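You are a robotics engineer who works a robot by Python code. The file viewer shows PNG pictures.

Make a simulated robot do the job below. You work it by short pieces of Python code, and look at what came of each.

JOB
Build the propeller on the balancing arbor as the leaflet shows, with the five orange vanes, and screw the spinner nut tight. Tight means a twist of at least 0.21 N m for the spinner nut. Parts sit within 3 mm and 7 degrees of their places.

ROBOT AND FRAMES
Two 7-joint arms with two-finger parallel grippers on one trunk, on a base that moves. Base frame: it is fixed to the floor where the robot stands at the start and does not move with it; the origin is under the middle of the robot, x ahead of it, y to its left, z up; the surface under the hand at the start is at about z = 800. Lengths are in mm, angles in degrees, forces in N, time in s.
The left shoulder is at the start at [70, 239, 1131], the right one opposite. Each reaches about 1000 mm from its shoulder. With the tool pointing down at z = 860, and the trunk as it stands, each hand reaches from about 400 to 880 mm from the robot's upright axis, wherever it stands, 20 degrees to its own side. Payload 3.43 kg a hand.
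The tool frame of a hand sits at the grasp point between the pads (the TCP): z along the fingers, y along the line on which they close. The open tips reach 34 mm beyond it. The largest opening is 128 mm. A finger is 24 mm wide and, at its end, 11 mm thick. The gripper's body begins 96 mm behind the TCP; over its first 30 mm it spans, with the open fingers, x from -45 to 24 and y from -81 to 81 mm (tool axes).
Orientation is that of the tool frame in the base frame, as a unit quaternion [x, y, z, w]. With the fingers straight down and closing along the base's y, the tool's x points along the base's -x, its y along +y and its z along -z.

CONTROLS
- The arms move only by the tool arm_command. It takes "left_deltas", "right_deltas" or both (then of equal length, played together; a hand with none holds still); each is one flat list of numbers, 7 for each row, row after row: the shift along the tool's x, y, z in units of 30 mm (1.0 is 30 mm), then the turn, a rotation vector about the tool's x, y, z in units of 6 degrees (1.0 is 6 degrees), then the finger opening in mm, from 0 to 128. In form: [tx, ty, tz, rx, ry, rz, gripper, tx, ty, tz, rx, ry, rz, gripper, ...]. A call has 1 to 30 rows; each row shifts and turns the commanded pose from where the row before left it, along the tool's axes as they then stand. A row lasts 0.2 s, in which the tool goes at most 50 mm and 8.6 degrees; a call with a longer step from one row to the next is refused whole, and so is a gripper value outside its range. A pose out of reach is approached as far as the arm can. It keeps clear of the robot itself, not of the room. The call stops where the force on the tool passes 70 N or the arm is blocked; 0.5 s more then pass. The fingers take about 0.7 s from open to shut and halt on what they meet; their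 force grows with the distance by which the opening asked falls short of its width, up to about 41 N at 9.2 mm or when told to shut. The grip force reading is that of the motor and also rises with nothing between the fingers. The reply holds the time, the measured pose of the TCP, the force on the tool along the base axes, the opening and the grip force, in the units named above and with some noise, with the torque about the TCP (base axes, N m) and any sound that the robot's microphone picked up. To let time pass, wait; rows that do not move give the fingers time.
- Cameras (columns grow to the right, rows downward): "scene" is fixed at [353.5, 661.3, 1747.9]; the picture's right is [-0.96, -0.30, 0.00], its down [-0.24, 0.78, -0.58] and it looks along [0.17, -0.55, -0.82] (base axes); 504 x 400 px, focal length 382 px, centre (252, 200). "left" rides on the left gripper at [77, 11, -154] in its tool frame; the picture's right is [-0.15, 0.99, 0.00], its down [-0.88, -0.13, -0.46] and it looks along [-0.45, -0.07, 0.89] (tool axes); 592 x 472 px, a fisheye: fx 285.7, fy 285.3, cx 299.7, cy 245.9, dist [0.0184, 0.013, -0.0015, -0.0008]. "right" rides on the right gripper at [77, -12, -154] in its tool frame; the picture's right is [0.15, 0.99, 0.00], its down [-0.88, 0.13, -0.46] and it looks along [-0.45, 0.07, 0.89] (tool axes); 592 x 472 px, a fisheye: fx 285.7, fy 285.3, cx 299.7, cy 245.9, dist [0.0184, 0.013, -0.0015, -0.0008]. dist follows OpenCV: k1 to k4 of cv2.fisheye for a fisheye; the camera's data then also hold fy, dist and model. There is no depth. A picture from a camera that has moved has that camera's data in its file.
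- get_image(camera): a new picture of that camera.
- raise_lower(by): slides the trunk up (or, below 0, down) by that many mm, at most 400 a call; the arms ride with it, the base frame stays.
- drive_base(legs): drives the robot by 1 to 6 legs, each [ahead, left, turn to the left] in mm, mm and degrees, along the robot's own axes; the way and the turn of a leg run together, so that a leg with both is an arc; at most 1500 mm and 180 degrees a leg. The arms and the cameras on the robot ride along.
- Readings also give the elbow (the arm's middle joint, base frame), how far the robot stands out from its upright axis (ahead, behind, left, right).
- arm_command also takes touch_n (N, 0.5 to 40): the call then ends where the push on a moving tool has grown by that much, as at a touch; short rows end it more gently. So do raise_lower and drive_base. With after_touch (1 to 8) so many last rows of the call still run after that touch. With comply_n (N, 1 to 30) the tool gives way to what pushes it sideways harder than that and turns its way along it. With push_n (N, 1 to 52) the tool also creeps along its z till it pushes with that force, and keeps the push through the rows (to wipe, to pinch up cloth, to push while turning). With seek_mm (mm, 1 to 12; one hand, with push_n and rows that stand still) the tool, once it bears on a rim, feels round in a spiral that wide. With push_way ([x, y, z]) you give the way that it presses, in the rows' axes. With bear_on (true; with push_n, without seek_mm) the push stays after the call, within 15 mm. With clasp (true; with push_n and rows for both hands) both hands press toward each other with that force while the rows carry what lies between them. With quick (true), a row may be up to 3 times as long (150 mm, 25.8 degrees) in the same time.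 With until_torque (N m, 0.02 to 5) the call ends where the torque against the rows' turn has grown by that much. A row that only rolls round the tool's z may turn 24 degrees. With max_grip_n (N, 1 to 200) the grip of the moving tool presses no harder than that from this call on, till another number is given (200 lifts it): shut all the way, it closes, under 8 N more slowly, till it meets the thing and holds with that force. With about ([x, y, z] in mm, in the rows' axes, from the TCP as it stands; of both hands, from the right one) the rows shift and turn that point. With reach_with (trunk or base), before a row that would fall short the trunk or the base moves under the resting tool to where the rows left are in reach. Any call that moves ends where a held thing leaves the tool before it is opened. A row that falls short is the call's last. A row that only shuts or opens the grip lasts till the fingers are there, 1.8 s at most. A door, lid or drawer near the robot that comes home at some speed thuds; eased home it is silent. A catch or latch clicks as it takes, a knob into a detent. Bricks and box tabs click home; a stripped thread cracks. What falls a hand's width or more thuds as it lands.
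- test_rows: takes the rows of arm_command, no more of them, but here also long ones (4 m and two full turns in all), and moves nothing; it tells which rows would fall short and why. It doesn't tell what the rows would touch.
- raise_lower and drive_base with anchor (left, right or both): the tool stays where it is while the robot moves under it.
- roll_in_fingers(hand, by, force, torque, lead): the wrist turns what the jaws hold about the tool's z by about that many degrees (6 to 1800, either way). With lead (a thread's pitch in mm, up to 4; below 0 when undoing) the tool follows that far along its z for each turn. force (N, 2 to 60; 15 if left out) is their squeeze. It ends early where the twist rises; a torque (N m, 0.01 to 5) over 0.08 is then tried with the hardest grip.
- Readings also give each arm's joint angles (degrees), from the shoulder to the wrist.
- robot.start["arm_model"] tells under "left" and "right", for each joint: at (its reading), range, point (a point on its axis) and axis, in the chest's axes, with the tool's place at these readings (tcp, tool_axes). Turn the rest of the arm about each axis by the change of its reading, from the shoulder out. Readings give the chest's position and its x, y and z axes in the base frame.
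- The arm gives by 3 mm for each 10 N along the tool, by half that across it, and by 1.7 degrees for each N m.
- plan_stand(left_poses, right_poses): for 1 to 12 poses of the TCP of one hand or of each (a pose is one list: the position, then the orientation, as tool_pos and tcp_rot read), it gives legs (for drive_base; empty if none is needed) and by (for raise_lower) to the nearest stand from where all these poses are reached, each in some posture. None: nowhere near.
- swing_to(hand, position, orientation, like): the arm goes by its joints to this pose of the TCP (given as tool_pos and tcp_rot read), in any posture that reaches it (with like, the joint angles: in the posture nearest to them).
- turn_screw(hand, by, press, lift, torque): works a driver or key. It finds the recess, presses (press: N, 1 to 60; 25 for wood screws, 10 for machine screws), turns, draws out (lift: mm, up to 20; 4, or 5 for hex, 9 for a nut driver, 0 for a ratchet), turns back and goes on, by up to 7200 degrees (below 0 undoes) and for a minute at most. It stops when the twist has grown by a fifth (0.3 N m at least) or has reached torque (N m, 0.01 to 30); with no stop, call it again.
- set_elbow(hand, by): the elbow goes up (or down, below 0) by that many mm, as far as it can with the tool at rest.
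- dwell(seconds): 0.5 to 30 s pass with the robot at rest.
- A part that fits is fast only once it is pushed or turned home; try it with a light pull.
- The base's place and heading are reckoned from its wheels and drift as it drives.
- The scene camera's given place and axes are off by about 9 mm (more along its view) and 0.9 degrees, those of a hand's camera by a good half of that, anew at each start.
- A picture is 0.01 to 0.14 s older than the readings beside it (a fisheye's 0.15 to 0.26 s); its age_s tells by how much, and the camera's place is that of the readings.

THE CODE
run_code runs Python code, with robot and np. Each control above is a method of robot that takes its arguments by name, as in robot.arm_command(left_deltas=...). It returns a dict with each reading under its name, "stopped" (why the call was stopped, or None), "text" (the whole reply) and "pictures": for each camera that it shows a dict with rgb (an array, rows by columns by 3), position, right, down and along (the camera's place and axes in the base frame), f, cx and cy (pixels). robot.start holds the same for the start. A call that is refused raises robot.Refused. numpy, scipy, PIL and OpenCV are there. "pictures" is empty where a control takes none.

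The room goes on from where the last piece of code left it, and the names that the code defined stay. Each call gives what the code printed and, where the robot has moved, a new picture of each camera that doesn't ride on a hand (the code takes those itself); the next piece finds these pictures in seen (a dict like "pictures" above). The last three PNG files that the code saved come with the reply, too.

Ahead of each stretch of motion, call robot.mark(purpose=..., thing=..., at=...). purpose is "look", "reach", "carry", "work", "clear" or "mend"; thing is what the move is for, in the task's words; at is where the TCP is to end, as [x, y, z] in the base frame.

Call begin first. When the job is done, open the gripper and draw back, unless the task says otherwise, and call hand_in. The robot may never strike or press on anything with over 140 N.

Request:
begin()

```text
The code runs in /workdir/runs/start0.
t: 0.0
left_tool_pos: [456.9, 376.5, 1130.2]
left_tcp_rot: [-0.001, 1.0, -0.001, 0.0]
left_force: [-0.6, -0.1, 0.0]
left_moment: [0.02, 0.05, 0.01]
left_opening: 127.9
left_grasp_force: 0.1
left_joint angles: [-15.0, 129.1, 28.9, 115.5, 127.8, -81.8, 38.0]
left_elbow: [171.2, 562.8, 1399.6]
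right_tool_pos: [441.5, -15.2, 1146.0]
right_tcp_rot: [0.0, 1.0, -0.001, -0.001]
right_force: [-0.5, 0.1, -0.3]
right_moment: [-0.01, 0.0, 0.0]
right_opening: 127.9
right_grasp_force: 0.0
right_joint angles: [101.3, 13.9, -60.8, 110.0, -67.0, 115.1, -75.9]
right_elbow: [480.0, -315.3, 1229.7]
trunk travel left (down, up): [-611.0, 329.0]
robot x, y, heading: [1.0, -0.7, 0.0]
stands out: [560.0, 299.0, 652.0, 386.0]
chest position: [3.5, 2.3, 1131.8]
chest axes: [[1.0, 0.0, -0.0034], [0.0, 1.0, -0.0013], [0.0034, 0.0013, 1.0]]
at 0 s; pictures: scene
```

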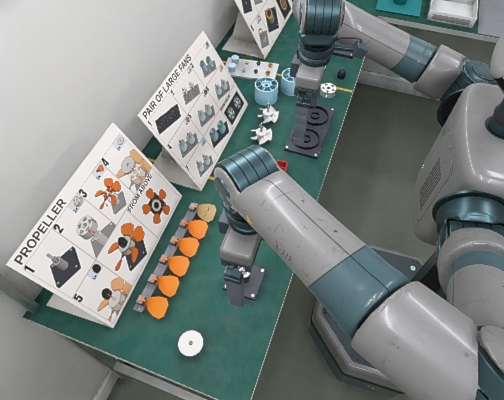

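```python
from PIL import Image
import cv2, json
print(robot.start.keys())
def save(p,name,scale=1,crop=None):
    im=Image.fromarray(np.asarray(p['rgb']).astype(np.uint8))
    if crop: im=im.crop(crop)
    if scale!=1: im=im.resize((int(im.width*scale),int(im.height*scale)),Image.LANCZOS)
    im.save(name)
P={}
for c in ['scene','left','right']:
    r=robot.get_image(camera=c)
    P[c+'0']=r['pictures'][c]
    print({k:v for k,v in P[c+'0'].items() if k!='rgb'})
    save(P[c+'0'],c+'0.png',2.5)
print(r['text'])
print(robot.start['arm_model'])
```

```text
dict_keys(['stopped', 'text', 't', 'left_tool_pos', 'left_tcp_rot', 'left_force', 'left_moment', 'left_opening', 'left_grasp_force', 'left_joint angles', 'left_elbow', 'right_tool_pos', 'right_tcp_rot', 'right_force', 'right_moment', 'right_opening', 'right_grasp_force', 'right_joint angles', 'right_elbow', 'trunk travel left (down, up)', 'robot x, y, heading', 'stands out', 'chest position', 'chest axes', 'pictures', 'arm_model'])
{'position': array([ 353.5,  661.3, 1747.9]), 'right': array([-0.9554, -0.2952,  0.    ]), 'down': array([-0.2409,  0.7795, -0.5782]), 'along': array([ 0.1707, -0.5524, -0.8159]), 'f': 381.9, 'cx': 252.0, 'cy': 200.0, 'age_s': 0.041}
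{'position': array([ 378.6,  387.2, 1283.5]), 'right': array([ 0.1448,  0.9895, -0.0014]), 'down': array([ 0.8814, -0.1283,  0.4546]), 'along': array([ 0.4497, -0.067 , -0.8907]), 'f': 285.7, 'cx': 299.7, 'cy': 245.9, 'fy': 285.3, 'dist': array([ 0.0184,  0.013 , -0.0015, -0.0008]), 'model': 'fisheye', 'age_s': 0.178}
{'position': array([ 363.9,  -28.1, 1299.5]), 'right': array([-1.481e-01,  9.890e-01, -3.000e-04]), 'down': array([0.8804, 0.1319, 0.4554]), 'along': array([ 0.4504,  0.0672, -0.8903]), 'f': 285.7, 'cx': 299.7, 'cy': 245.9, 'fy': 285.3, 'dist': array([ 0.0184,  0.013 , -0.0015, -0.0008]), 'model': 'fisheye', 'age_s': 0.17}
taken
{'left': {'at': [-15.0, 129.13, 28.91, 115.49, 127.81, -81.84, 38.04], 'range': [[-66.0, 170.0], [-23.0, 147.0], [-147.0, 147.0], [2.0, 144.0], [-164.0, 164.0], [-115.0, 115.0], [-172.0, 172.0]], 'point': [[66.1, 161.8, 0.8], [66.1, 237.9, 0.9], [86.8, 337.5, 79.5], [166.0, 559.9, 267.3], [268.1, 512.8, 272.4], [446.8, 373.4, 240.8], [447.2, 373.5, 185.8]], 'axis': [[0.0, -1.0, -0.0013], [0.9668, 0.0003, -0.2555], [-0.1612, -0.7748, -0.6112], [0.294, 0.5535, -0.7792], [-0.781, 0.6091, 0.138], [-0.6155, -0.7881, -0.0053], [-0.0064, -0.0018, 1.0]], 'slides': [False, False, False, False, False, False, False], 'tcp': [448.3, 373.8, 4.8], 'tool_axes': [[-1.0, -0.0009, -0.0064], [-0.0009, 1.0, 0.0018], [0.0064, 0.0018, -1.0]]}, 'right': {'at': [101.26, 13.89, -60.76, 109.99, -66.98, 115.08, -75.87], 'range': [[-66.0, 170.0], [-23.0, 147.0], [-147.0, 147.0], [2.0, 144.0], [-164.0, 164.0], [-115.0, 115.0], [-172.0, 172.0]], 'point': [[66.1, -164.8, 0.4], [66.1, -241.0, 0.3], [188.4, -271.8, 25.0], [477.3, -316.3, 99.7], [483.6, -219.7, 157.2], [432.4, -18.8, 254.3], [432.7, -18.7, 199.3]], 'axis': [[0.0, -1.0, -0.0013], [0.1986, 0.0013, -0.9801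], [0.9514, -0.2403, 0.1925], [-0.2882, -0.4753, 0.8313], [-0.2234, 0.8775, 0.4243], [-0.9697, -0.2442, -0.0055], [0.0052, 0.0018, -1.0]], 'slides': [False, False, False, False, False, False, False], 'tcp': [433.7, -18.4, 18.3], 'tool_axes': [[-1.0, -0.0001, -0.0052], [-0.0001, 1.0, 0.0018], [0.0052, 0.0018, -1.0]]}}
at 0 s; pictures: scene0.png, left0.png, right0.png
```

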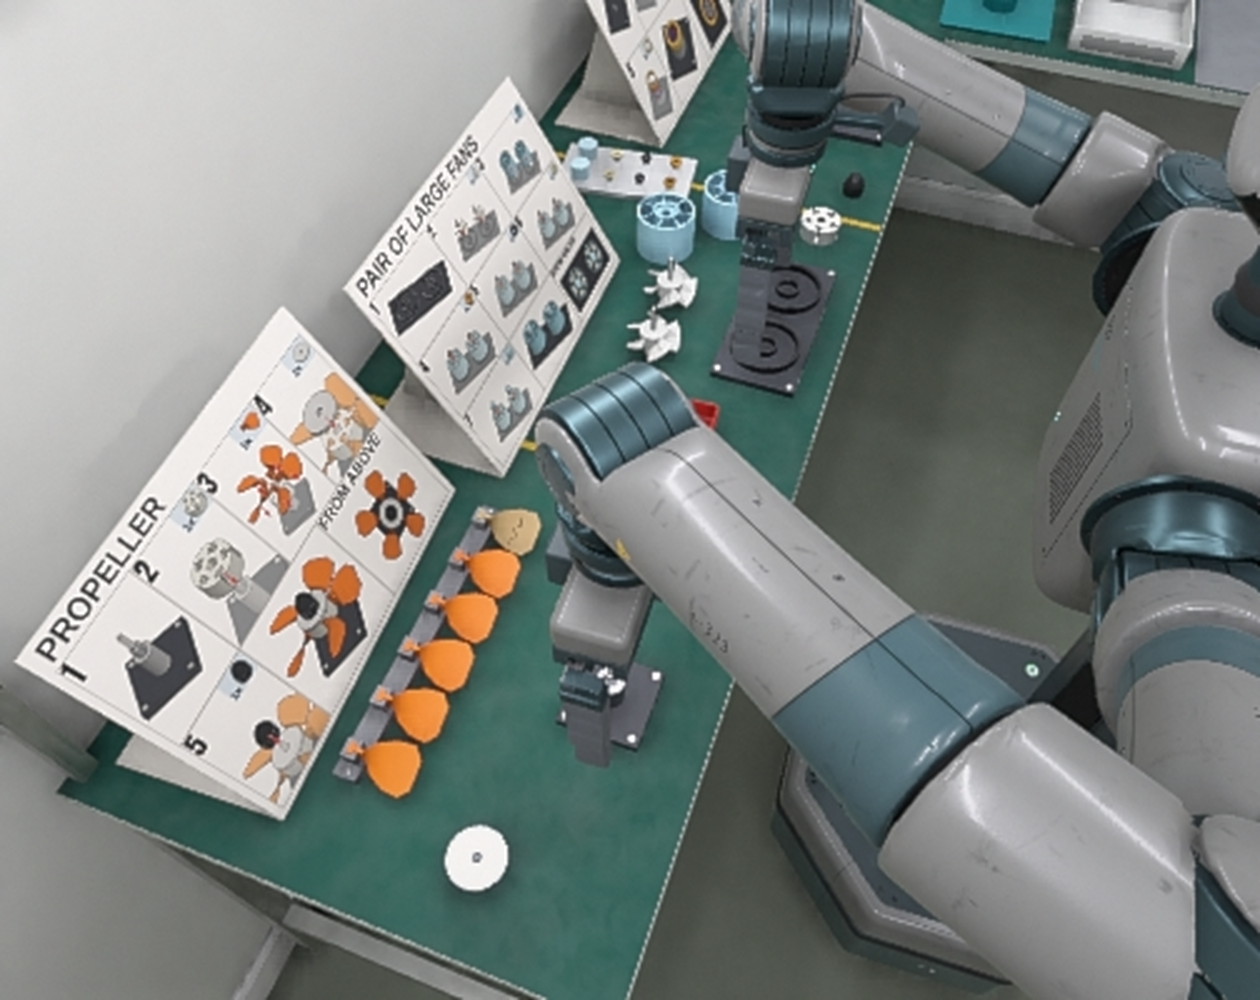

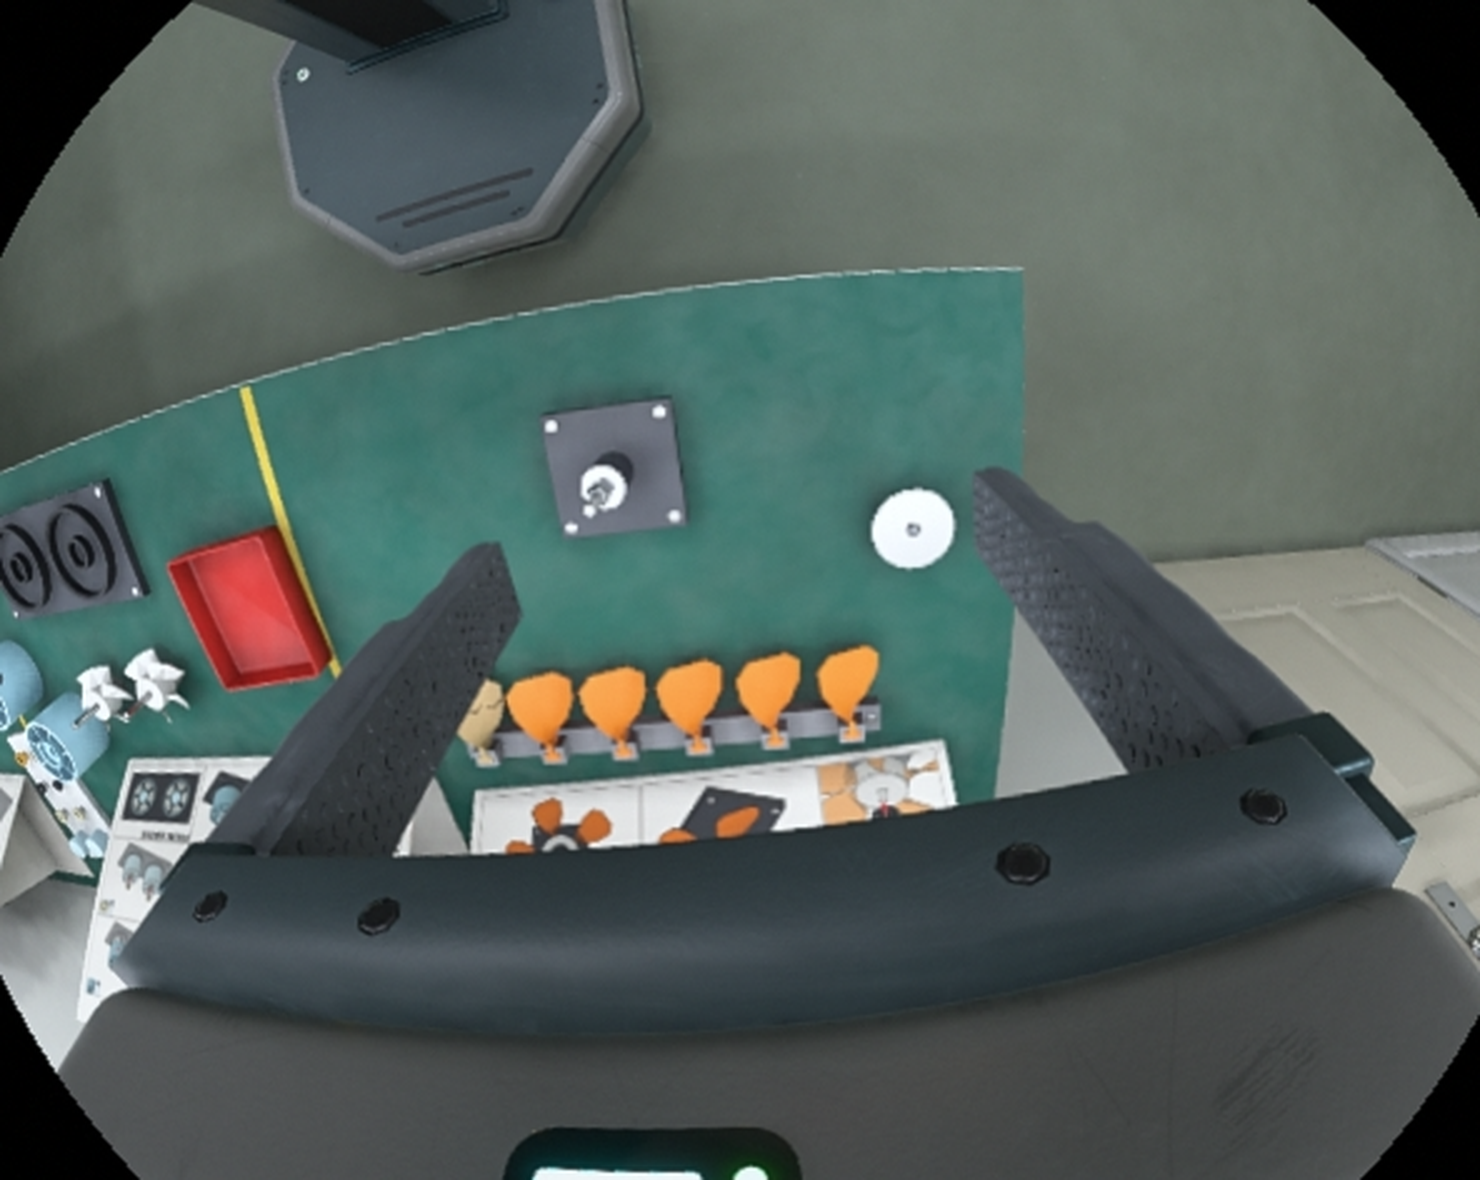

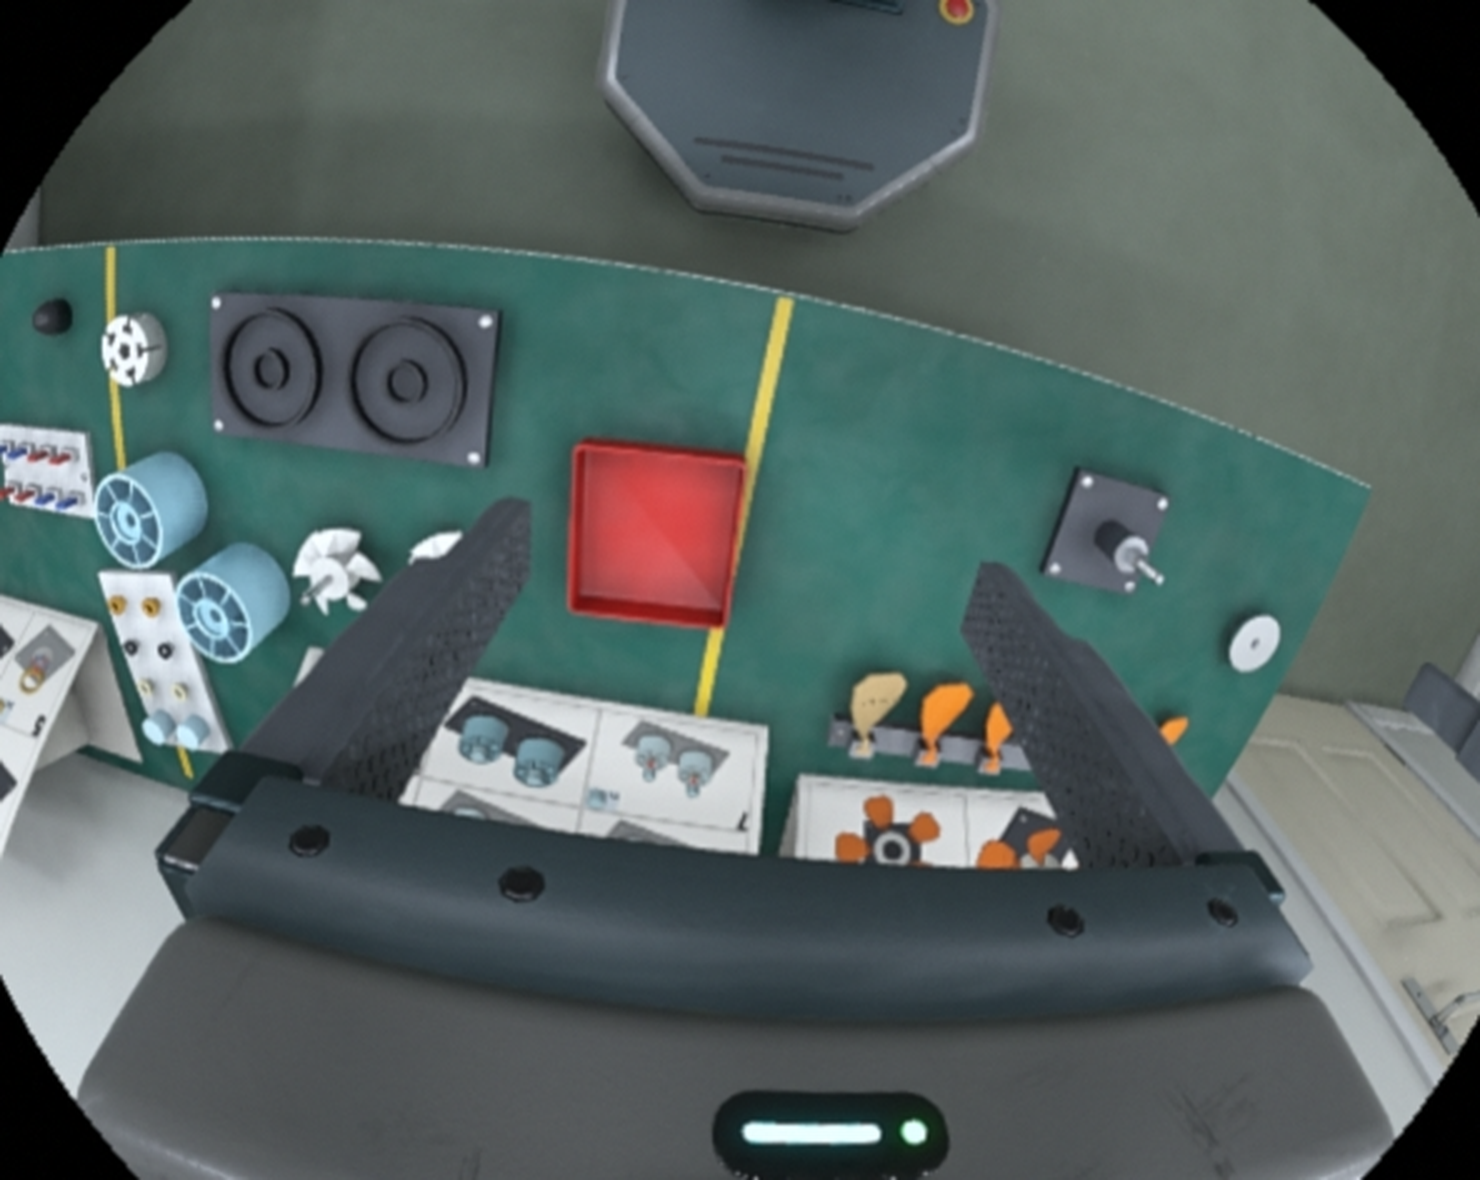

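```python
from scipy.spatial.transform import Rotation as Rot
np.set_printoptions(precision=2,suppress=True,linewidth=160)
def shot(c,n=6):
    ps=[robot.get_image(camera=c)['pictures'][c] for i in range(n)]
    p=dict(ps[-1]); p['rgb']=np.mean([q['rgb'].astype(np.float32) for q in ps],0)
    for k in ['position','right','down','along']: p[k]=np.mean([q[k] for q in ps],0)
    return p
def ray(p,u,v):
    u=np.asarray(u,float);v=np.asarray(v,float)
    x=(u-p['cx'])/p['f']; y=(v-p['cy'])/p.get('fy',p['f'])
    if p.get('model')=='fisheye':
        k=p['dist']; td=np.hypot(x,y); t=td.copy()
        for i in range(12): t=td/(1+k[0]*t**2+k[1]*t**4+k[2]*t**6+k[3]*t**8)
        s=np.sin(t)/np.maximum(td,1e-9); d=np.stack([x*s,y*s,np.cos(t)],-1)
    else:
        d=np.stack([x,y,np.ones_like(x)],-1); d/=np.linalg.norm(d,axis=-1,keepdims=True)
    return d@np.array([p['right'],p['down'],p['along']])
def proj(p,X):
    d=(np.asarray(X,float)-p['position'])@np.array([p['right'],p['down'],p['along']]).T
    if p.get('model')=='fisheye':
        k=p['dist']; r=np.hypot(d[...,0],d[...,1]); t=np.arctan2(r,d[...,2])
        s=t*(1+k[0]*t**2+k[1]*t**4+k[2]*t**6+k[3]*t**8)/np.maximum(r,1e-9)
    else: s=1/d[...,2]
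    return np.stack([p['cx']+p['f']*d[...,0]*s,p['cy']+p.get('fy',p['f'])*d[...,1]*s],-1)
def onz(p,u,v,z):
    d=ray(p,u,v); return p['position']+d*((z-p['position'][2])/d[...,2])[...,None]
def tri(obs):
    A=np.zeros((3,3));b=np.zeros(3)
    for p,u,v in obs:
        d=ray(p,u,v);M=np.eye(3)-np.outer(d,d);A+=M;b+=M@p['position']
    X=np.linalg.solve(A,b)
    return X,[np.round(proj(p,X)-[u,v],1) for p,u,v in obs]
def warp(p,X):
    uv=proj(p,X).astype(np.float32)
    return np.clip(cv2.remap(np.asarray(p['rgb'],np.float32),uv[...,0],uv[...,1],cv2.INTER_LANCZOS4),0,255).astype(np.uint8)
for c in ['scene','left','right']: P[c+'0']=shot(c,8)
s=P['scene0']
src=np.float32([[15,660],[283,306],[455,490],[283,820]])/2.5
H=cv2.getPerspectiveTransform(src,np.float32([[20,20],[1580,20],[1580,1080],[20,1080]]))
im=cv2.warpPerspective(s['rgb'],H,(1600,1100),flags=cv2.INTER_LANCZOS4)
Image.fromarray(np.clip(im,0,255).astype(np.uint8)).save('a.png')
save(P['left0'],'b.png',7,(180,140,400,320))
save(P['right0'],'c.png',12,(0,100,90,180))
print(robot.get_image(camera='scene').keys())
```

```text
dict_keys(['stopped', 'text', 'taken', 'pictures'])
at 0 s; pictures: a.png, b.png, c.png
```

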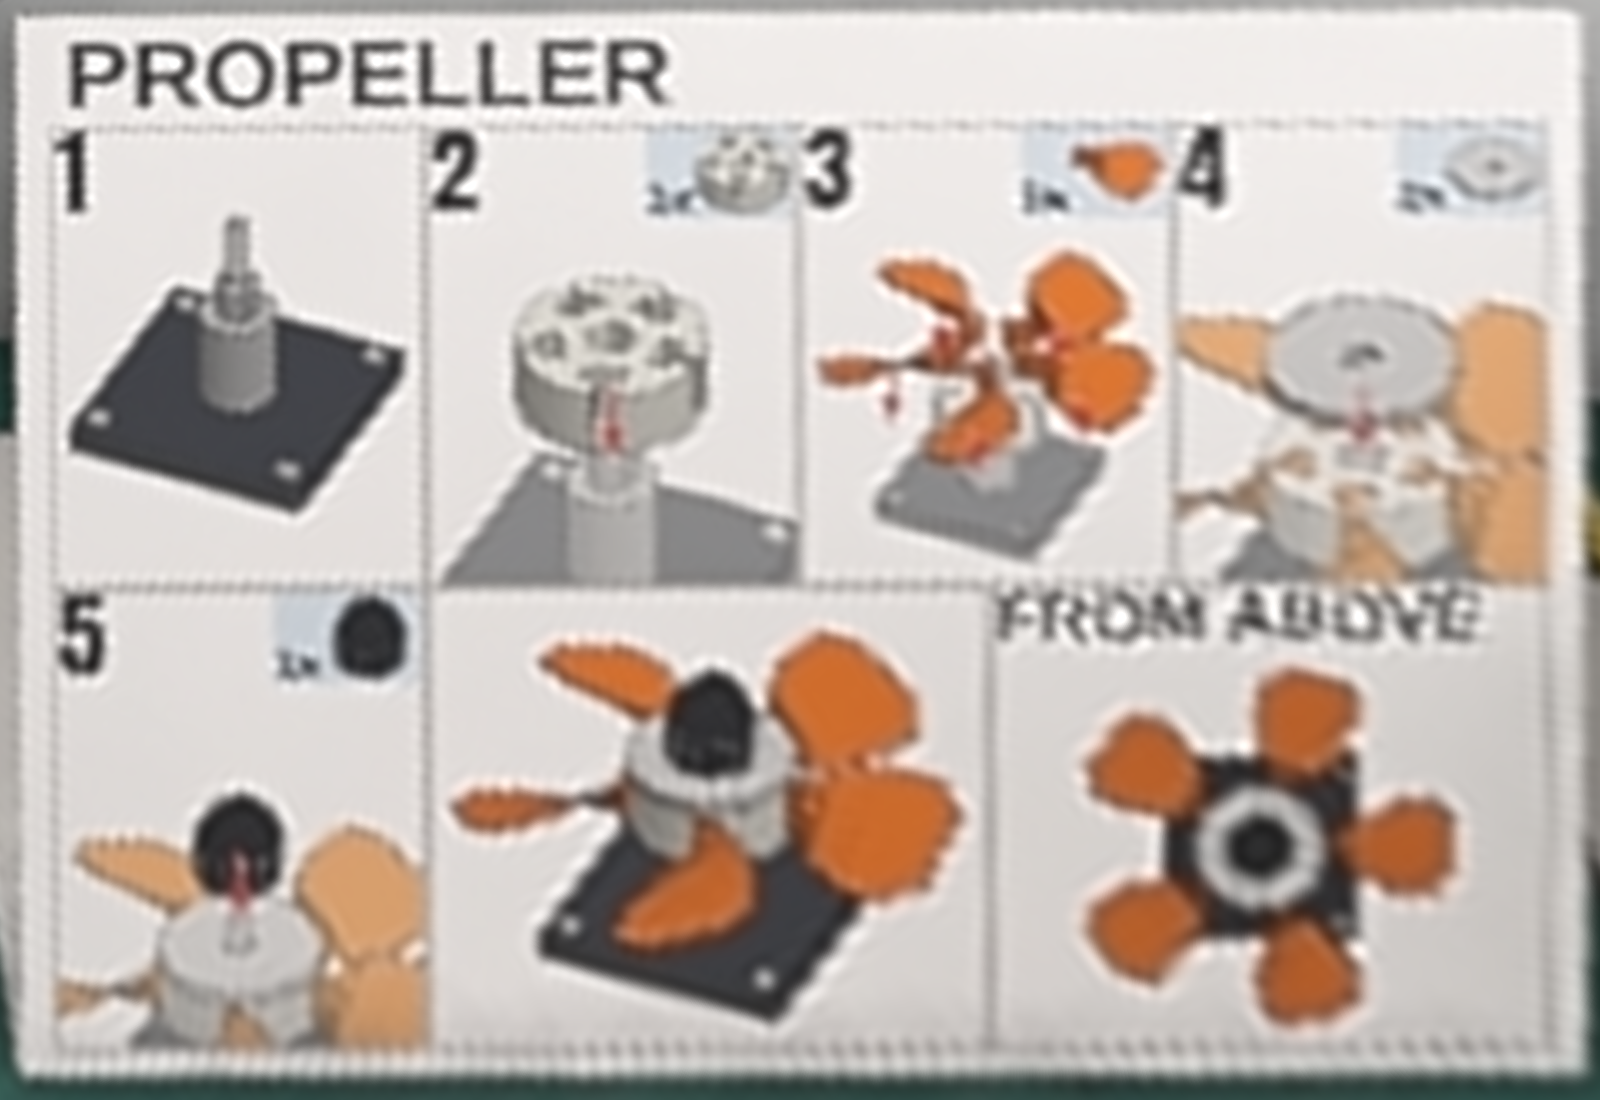

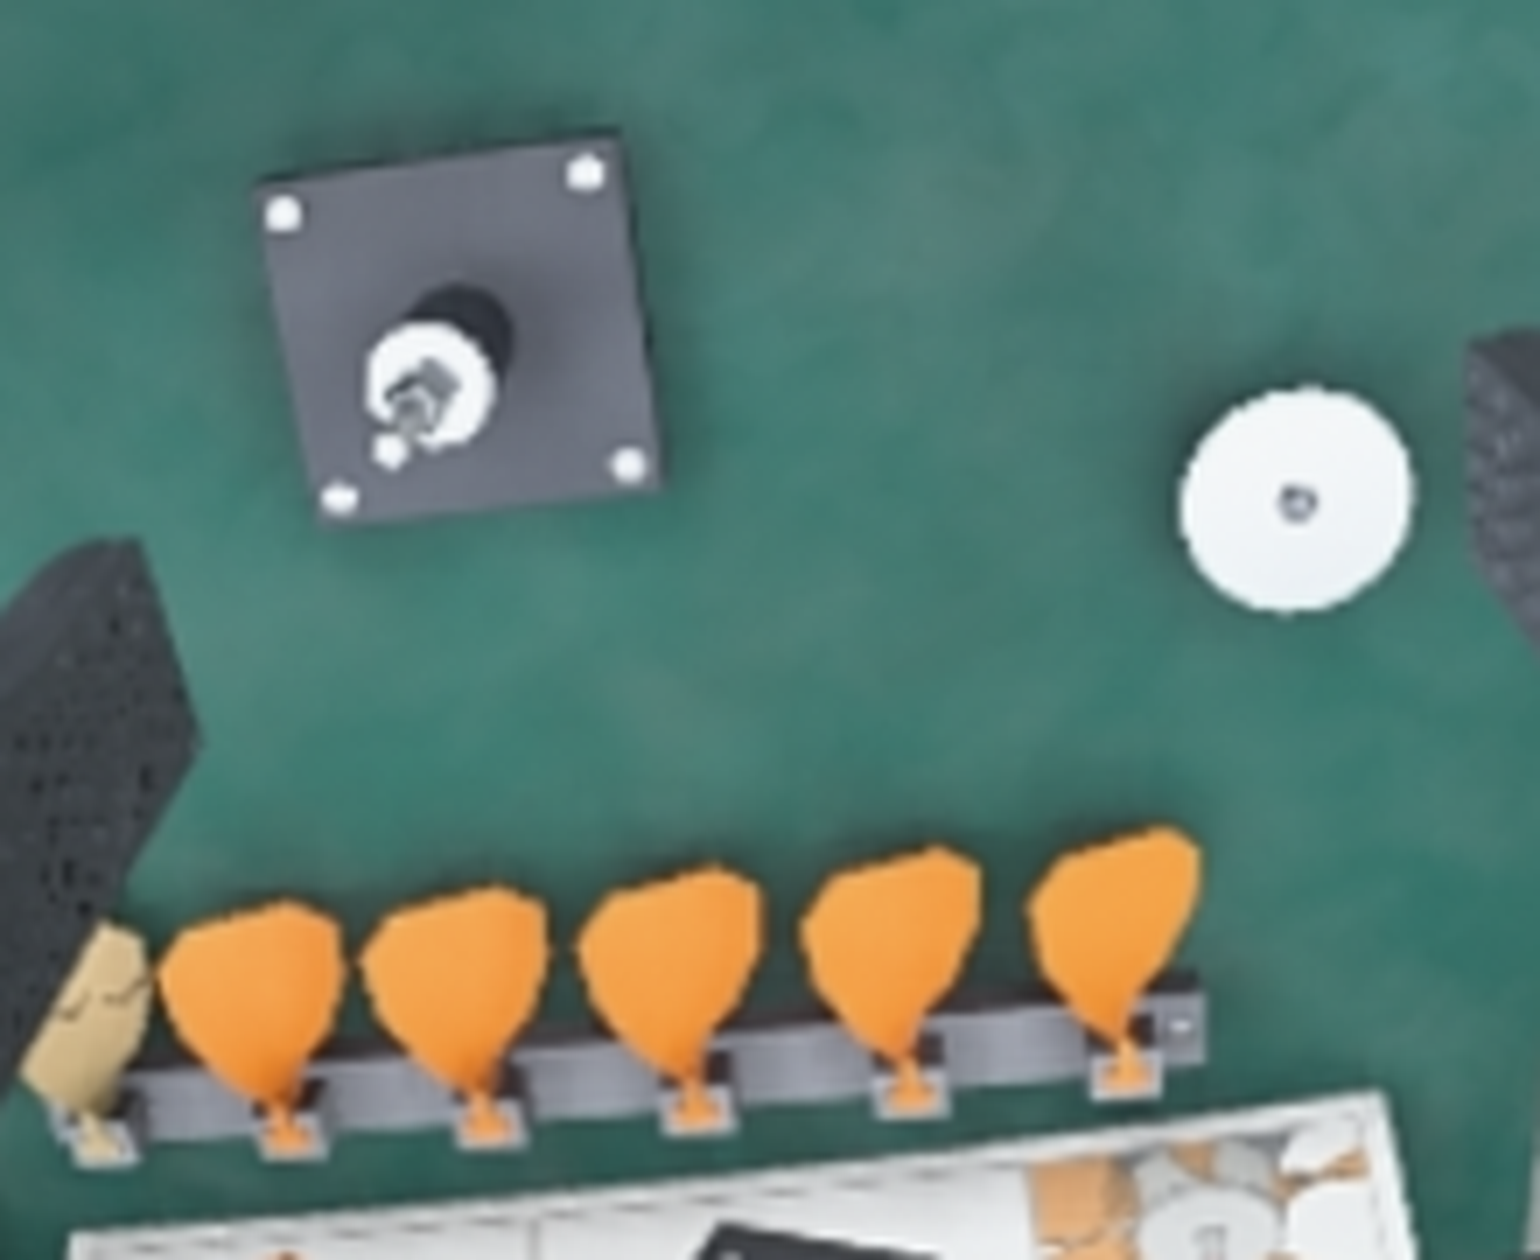

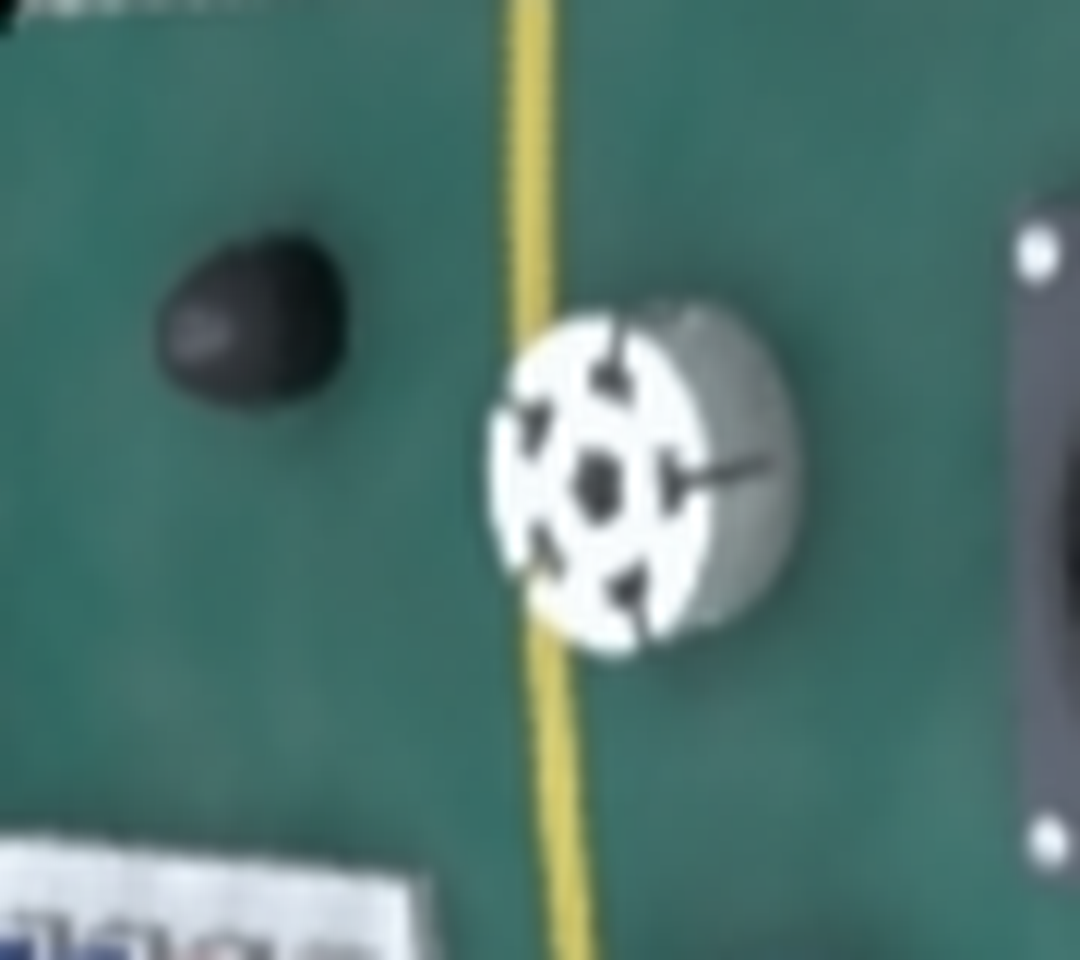

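```python
L0,R0,S0=P['left0'],P['right0'],P['scene0']
save(R0,'a.png',10,(400,170,530,290))
save(S0,'b.png',8,(120,190,280,370))
save(S0,'c.png',14,(290,55,360,125))
def lb(x,y): return (180+x/7-0.5,140+y/7-0.5)
for n,(x,y),z in [('b1',(283,213),810),('b2',(585,172),810),('b3',(628,465),810),('b4',(339,497),810),('disc',(1296,502),805),('discl',(1180,502),805),('discr',(1413,497),805)]:
    print(n,onz(L0,*lb(x,y),z))
def rc(x,y): return (x/12-0.5,100+y/12-0.5)
print(tri([(R0,*rc(597,487)),(S0,821/2.5-.5,219/2.5-.5)]))
print(tri([(R0,*rc(175,340)),(S0,855/2.5-.5,173/2.5-.5)]))
```

```text
b1 [453.54 237.77 810.  ]
b2 [456.95 313.32 810.  ]
b3 [532.02 310.1  810.  ]
b4 [528.54 234.61 810.  ]
disc [567.41 477.43 805.  ]
discl [563.49 447.16 805.  ]
discr [569.93 508.76 805.  ]
(array([ 427.6 , -493.94,  865.84]), [array([ 1.2, -1.6]), array([-0.6, -0.9])])
(array([ 391.68, -466.43,  969.73]), [array([ 2. , -0.8]), array([ 0. , -1.1])])
at 0 s; pictures: a.png, b.png, c.png
```

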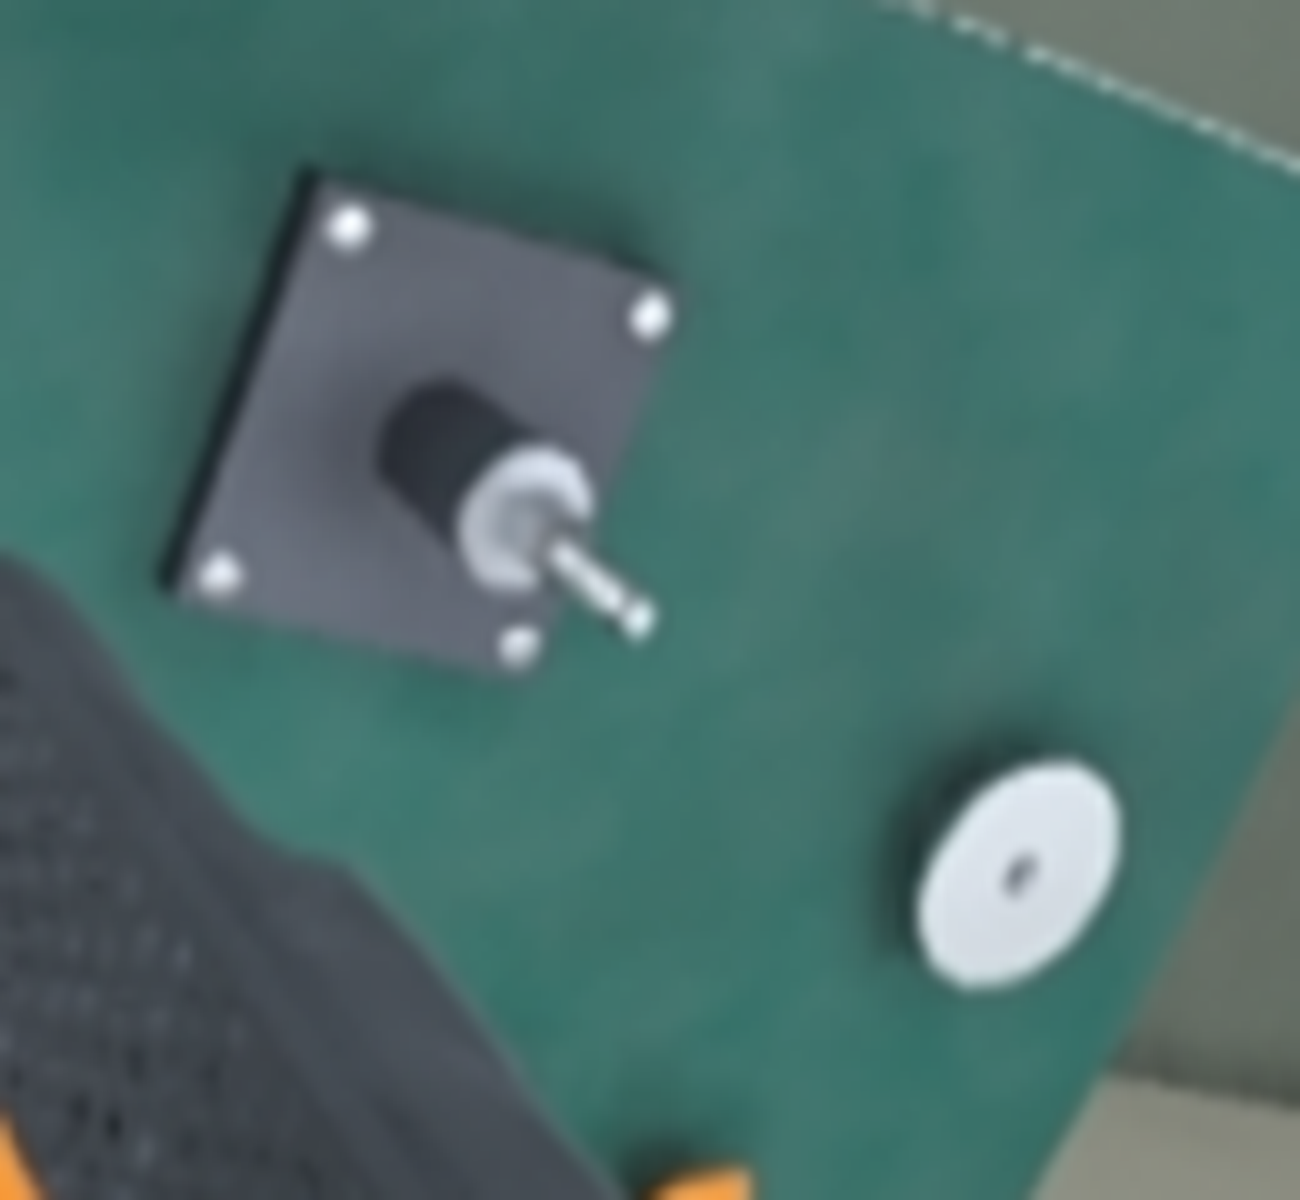

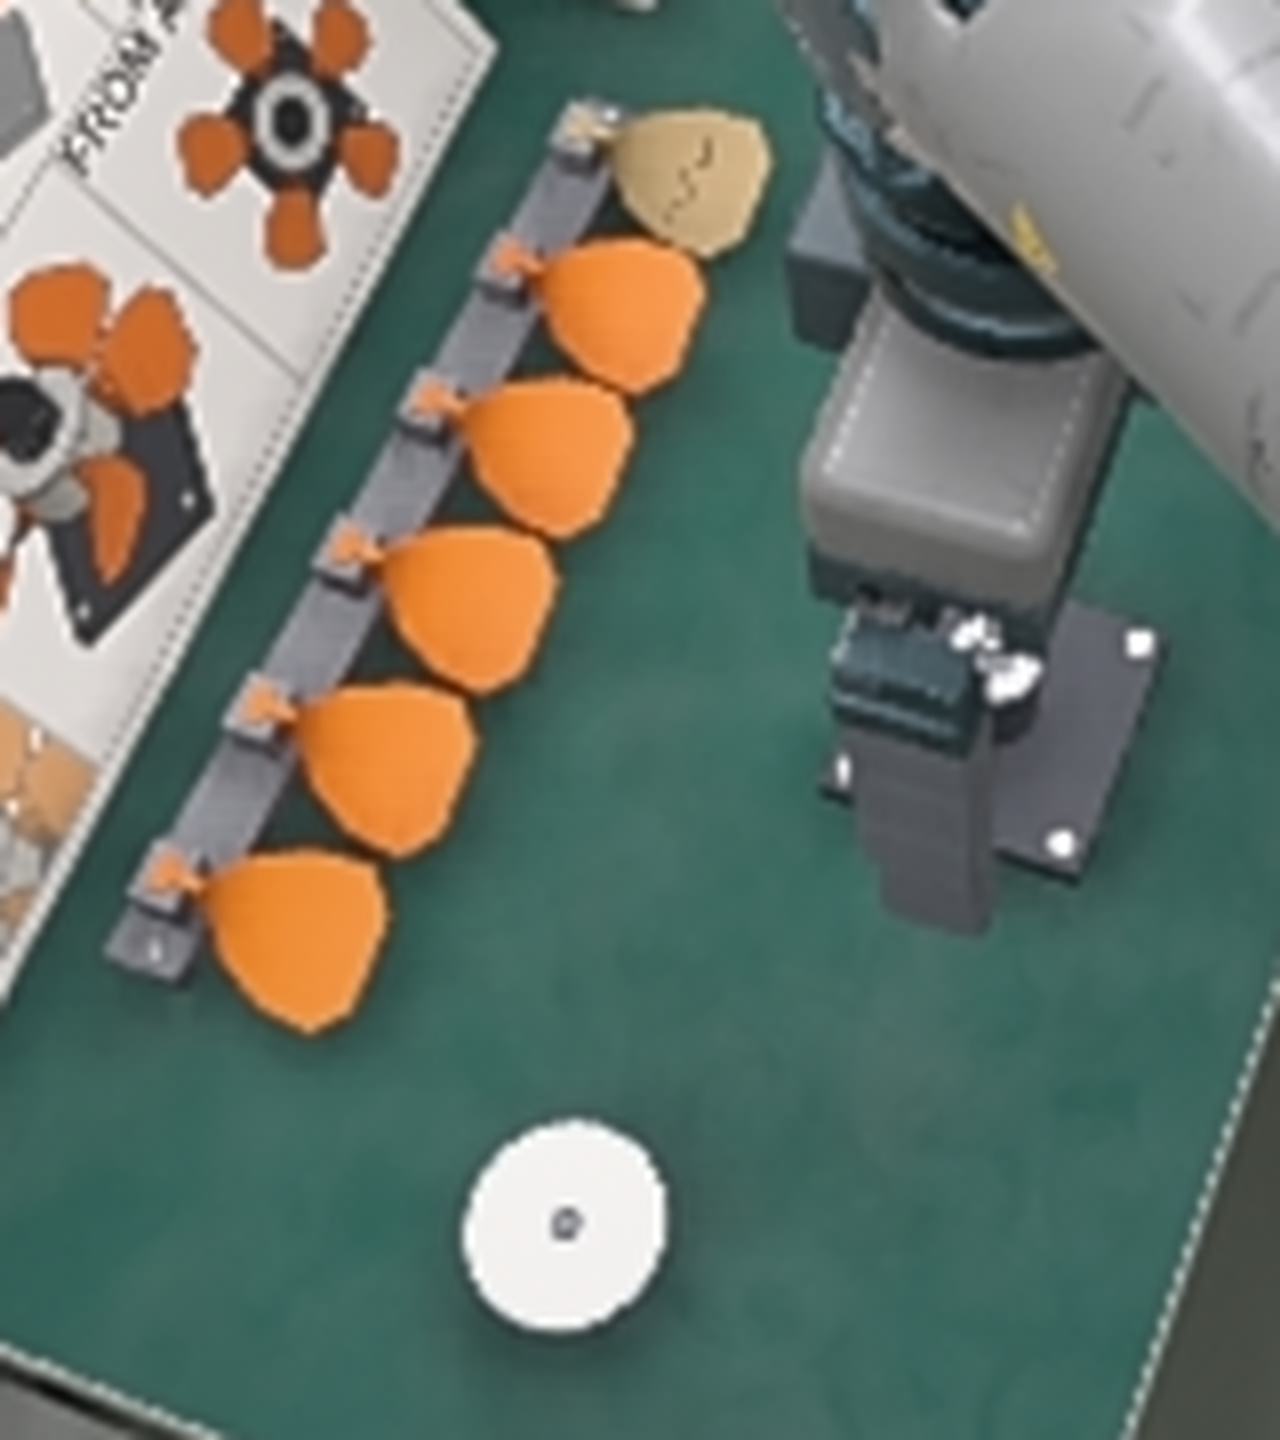

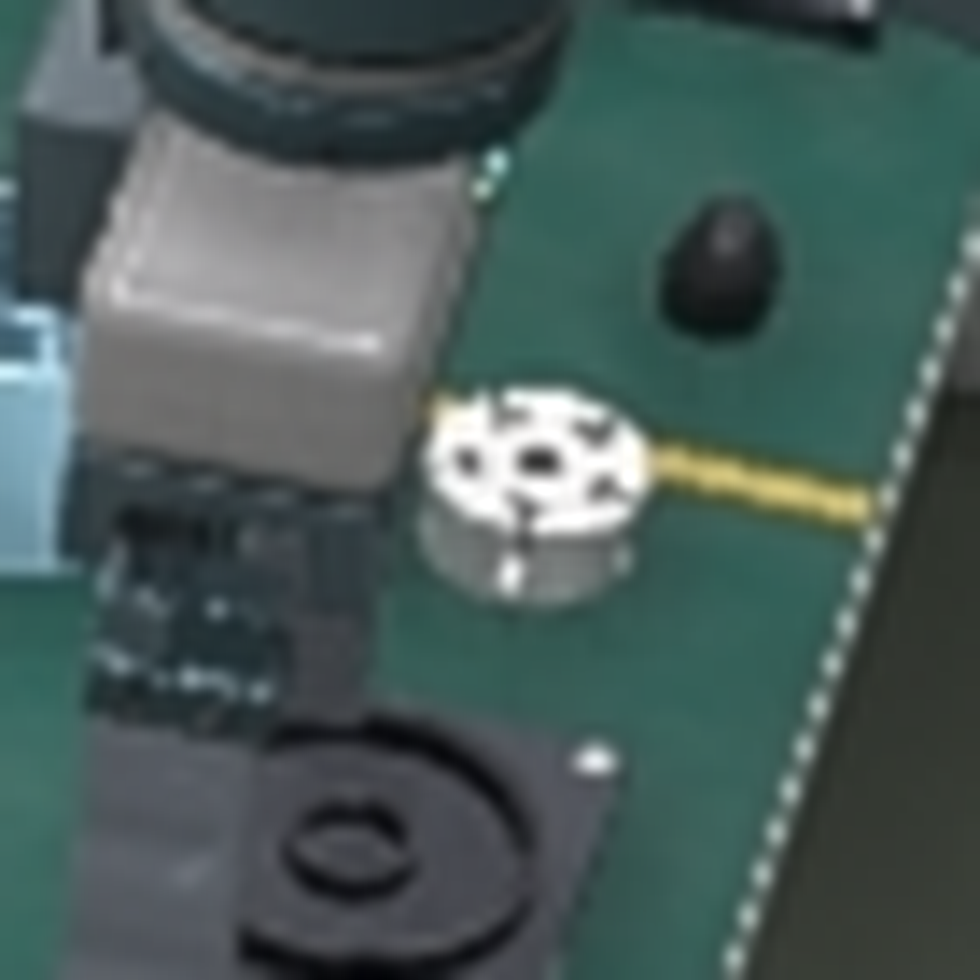

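```python
def ra(x,y): return (400+x/10-0.5,170+y/10-0.5)
def sb(x,y): return (120+x/8-0.5,190+y/8-0.5)
pts={'b1':((283,213),(348,226),(1139,641)),'b2':((585,172),(650,315),(1061,843)),'b3':((628,465),(518,645),None),'b4':((339,497),(220,573),None),'tip':((390,451),(638,619),None),'shoulder':((430,385),(526,518),None),'disc':((1296,501),(1019,875),(565,1225))}
for n,(l,r,s_) in pts.items():
    print(n,tri([(L0,*lb(*l)),(R0,*ra(*r))]))
    if s_: print('   LS',tri([(L0,*lb(*l)),(S0,*sb(*s_))]))
for l,s_ in [((290,1137),(510,258)),((489,1125),(433,398)),((697,1110),(349,545)),((910,1092),(262,705)),((1127,1075),(170,872))]:
    print(tri([(L0,*lb(*l)),(S0,*sb(*s_))]))
print(tri([(L0,*lb(290,1137)),(R0,929/2.5-.5,758/2.5-.5)]))
print('hub',onz(R0,*rc(598,486),825),onz(R0,*rc(600,313),825),onz(R0,*rc(610,658),825))
print('nut',onz(R0,*rc(290,318),800))
print(onz(S0,290+540/14-.5,55+460/14-.5,825),onz(S0,290+715/14-.5,55+300/14-.5,800))
q=[0,1,0,0]
print(robot.plan_stand(right_poses=[[430,-535,850]+q,[400,-650,850]+q,[492,274,900]+q,[492,274,1000]+q]))
```

```text
b1 (array([455.58, 239.86, 817.42]), [array([0.3, 1.9]), array([ 0.4, -1.7])])
   LS (array([455.18, 237.73, 812.3 ]), [array([-0.1,  1.2]), array([0.6, 0.5])])
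b2 (array([459.27, 314.  , 815.4 ]), [array([0.3, 1.9]), array([ 0.4, -1.6])])
   LS (array([458.37, 313.66, 816.34]), [array([-0.1,  1.5]), array([0.8, 0.6])])
b3 (array([533.38, 310.67, 814.45]), [array([0.2, 1.5]), array([ 0.2, -1.3])])
b4 (array([529.18, 236.35, 816.28]), [array([0.2, 1.4]), array([ 0.2, -1.3])])
tip (array([495.59, 275.54, 896.83]), [array([0.3, 1.7]), array([ 0.3, -1.5])])
shoulder (array([494.86, 275.65, 852.8 ]), [array([0.3, 1.7]), array([ 0.3, -1.5])])
disc (array([566.57, 476.16, 812.98]), [array([0.2, 1.4]), array([ 0.2, -1. ])])
   LS (array([560.96, 472.21, 827.63]), [array([-0.4,  1.6]), array([0.8, 0.9])])
(array([703.56, 178.2 , 843.5 ]), [array([-0.6,  0.3]), array([-0.1,  0.5])])
(array([706.3 , 237.38, 843.14]), [array([-0.6,  0.5]), array([-0. ,  0.6])])
(array([710.17, 296.01, 841.66]), [array([-0.8,  0.7]), array([0.1, 0.8])])
(array([712.63, 355.47, 841.41]), [array([-0.7,  0.8]), array([0.2, 0.8])])
(array([713.41, 415.13, 845.56]), [array([-0.7,  1. ]), array([0.3, 1. ])])
(array([709.42, 175.66, 835.06]), [array([0. , 0.1]), array([ 0. , -0.2])])
hub [ 436.8  -541.78  825.  ] [ 406.41 -538.45  825.  ] [ 467.65 -542.37  825.  ]
nut [ 405.16 -660.42  800.  ]
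[ 427.07 -541.55  825.  ] [ 394.83 -657.96  800.  ]
{'stopped': None, 'text': 'legs: [[0.0, 75.0, 0.0]]\nby: 0.0', 'legs': [[0.0, 75.0, 0.0]], 'by': 0.0, 'pictures': {}}
at 0 s; pictures: scene
```

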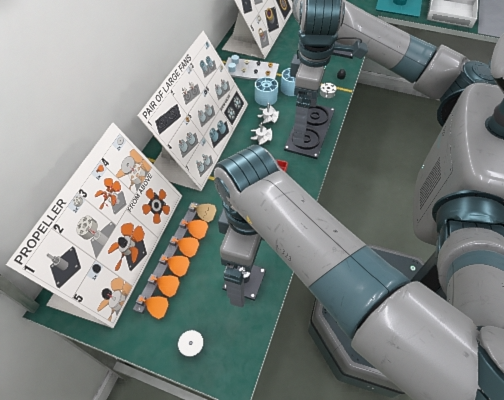

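```python
from scipy.optimize import least_squares
from scipy.spatial.transform import Slerp
from scipy.interpolate import CubicSpline, PchipInterpolator
AM=robot.start['arm_model']
ST=dict(robot.start)
def Rdown(yaw): return (Rot.from_euler('z',yaw,degrees=True)*Rot.from_quat([0,1,0,0]))
def fk(h,q,st=None):
    st=st or ST
    m=AM[h]; R=np.eye(3); t=np.zeros(3); pts=[]
    for i in range(7):
        a=np.array(m['axis'][i]);p=np.array(m['point'][i])
        pts.append(R@p+t)
        Ri=Rot.from_rotvec(a/np.linalg.norm(a)*np.radians(q[i]-m['at'][i])).as_matrix()
        t=R@(p-Ri@p)+t; R=R@Ri
    C=np.array(st['chest axes']).T; c=np.array(st['chest position'])
    return C@(R@np.array(m['tcp'])+t)+c, C@R@np.array(m['tool_axes']).T, [C@p+c for p in pts]
def ik(h,pos,R,q0,w=0.02):
    rg=np.array(AM[h]['range']);q0=np.array(q0,float)
    def f(q):
        p,M,_=fk(h,q)
        return np.r_[p-pos,300*Rot.from_matrix(M@R.as_matrix().T).as_rotvec(),w*(q-q0)]
    s=least_squares(f,np.clip(q0,rg[:,0]+1,rg[:,1]-1),bounds=(rg[:,0],rg[:,1]))
    return s.x,np.linalg.norm(s.fun[:6])
for h in ['left','right']: print(fk(h,ST[h+'_joint angles'])[:2])
CMD={h:[np.array(ST[h+'_tool_pos'],float),Rot.from_quat(ST[h+'_tcp_rot']),128.] for h in ['left','right']}
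def rows_from(start,poses):
    p,R,_=start; out=[]
    for p2,R2,g in poses:
        out+=list(R.inv().apply(np.array(p2)-p)/30)+list(np.degrees((R.inv()*R2).as_rotvec())/6)+[float(g)]
        p,R=np.array(p2),R2
    return [float(x) for x in out]
for yaw in [0,30,60,90]:
    r=robot.test_rows(right_deltas=rows_from(CMD['right'],[([436,-542,1000],Rdown(-20),100),([436,-542,840],Rdown(-20),100),([436,-400,1000],Rdown(-20),100),([494,150,1000],Rdown(yaw),100),([494,274,950],Rdown(yaw),100),([494,274,890],Rdown(yaw),100)]))
    print(yaw,r['text'])
    print(ik('right',np.array([494,274,890]),Rdown(yaw),ST['right_joint angles']))
```

```text
(array([ 451.89,  376.11, 1134.44]), array([[-1., -0.,  0.],
       [-0.,  1., -0.],
       [-0., -0., -1.]]))
(array([ 437.38,  -16.25, 1148.69]), array([[-1., -0.,  0.],
       [-0.,  1., -0.],
       [-0., -0., -1.]]))
0 right hand would fall short: row 5, 6 (row 5: the arm would meet the other arm; short by 13.0 mm and 0.0 degrees; the last pose is in reach with the trunk moved by 50.0 mm; with reach_with the robot looks for a place from which the rows are in reach)
(array([ 86.4 , -19.9 , -86.53,  70.22, -94.78,  93.27, -90.12]), np.float64(0.00887257562638617))
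30 right hand would fall short: row 5, 6 (row 5: the arm would meet the other arm; short by 13.0 mm and 0.0 degrees; the last pose is in reach with the trunk moved by 50.0 mm; with reach_with the robot looks for a place from which the rows are in reach)
(array([  86.76,  -19.88,  -86.98,   70.23,  -94.26,   92.84, -120.08]), np.float64(0.011677292885608146))
60 right hand would fall short: row 5, 6 (row 5: the arm would meet the other arm; short by 13.0 mm and 0.0 degrees; the last pose is in reach with the trunk moved by 50.0 mm; with reach_with the robot looks for a place from which the rows are in reach)
(array([  87.05,  -19.86,  -87.35,   70.24,  -93.85,   92.5 , -150.06]), np.float64(0.014891572655993144))
90 right hand would fall short: row 4, 5, 6 (row 4: joint 7 at its end (1 is at the shoulder); short by 6.0 mm and 1.0 degrees; the last pose is in reach with the trunk moved by 50.0 mm; with reach_with the robot looks for a place from which the rows are in reach)
(array([  91.68,  -18.22,  -93.01,   76.72,  -90.01,   86.17, -172.  ]), np.float64(25.599155490176223))
at 0 s; pictures: scene
```

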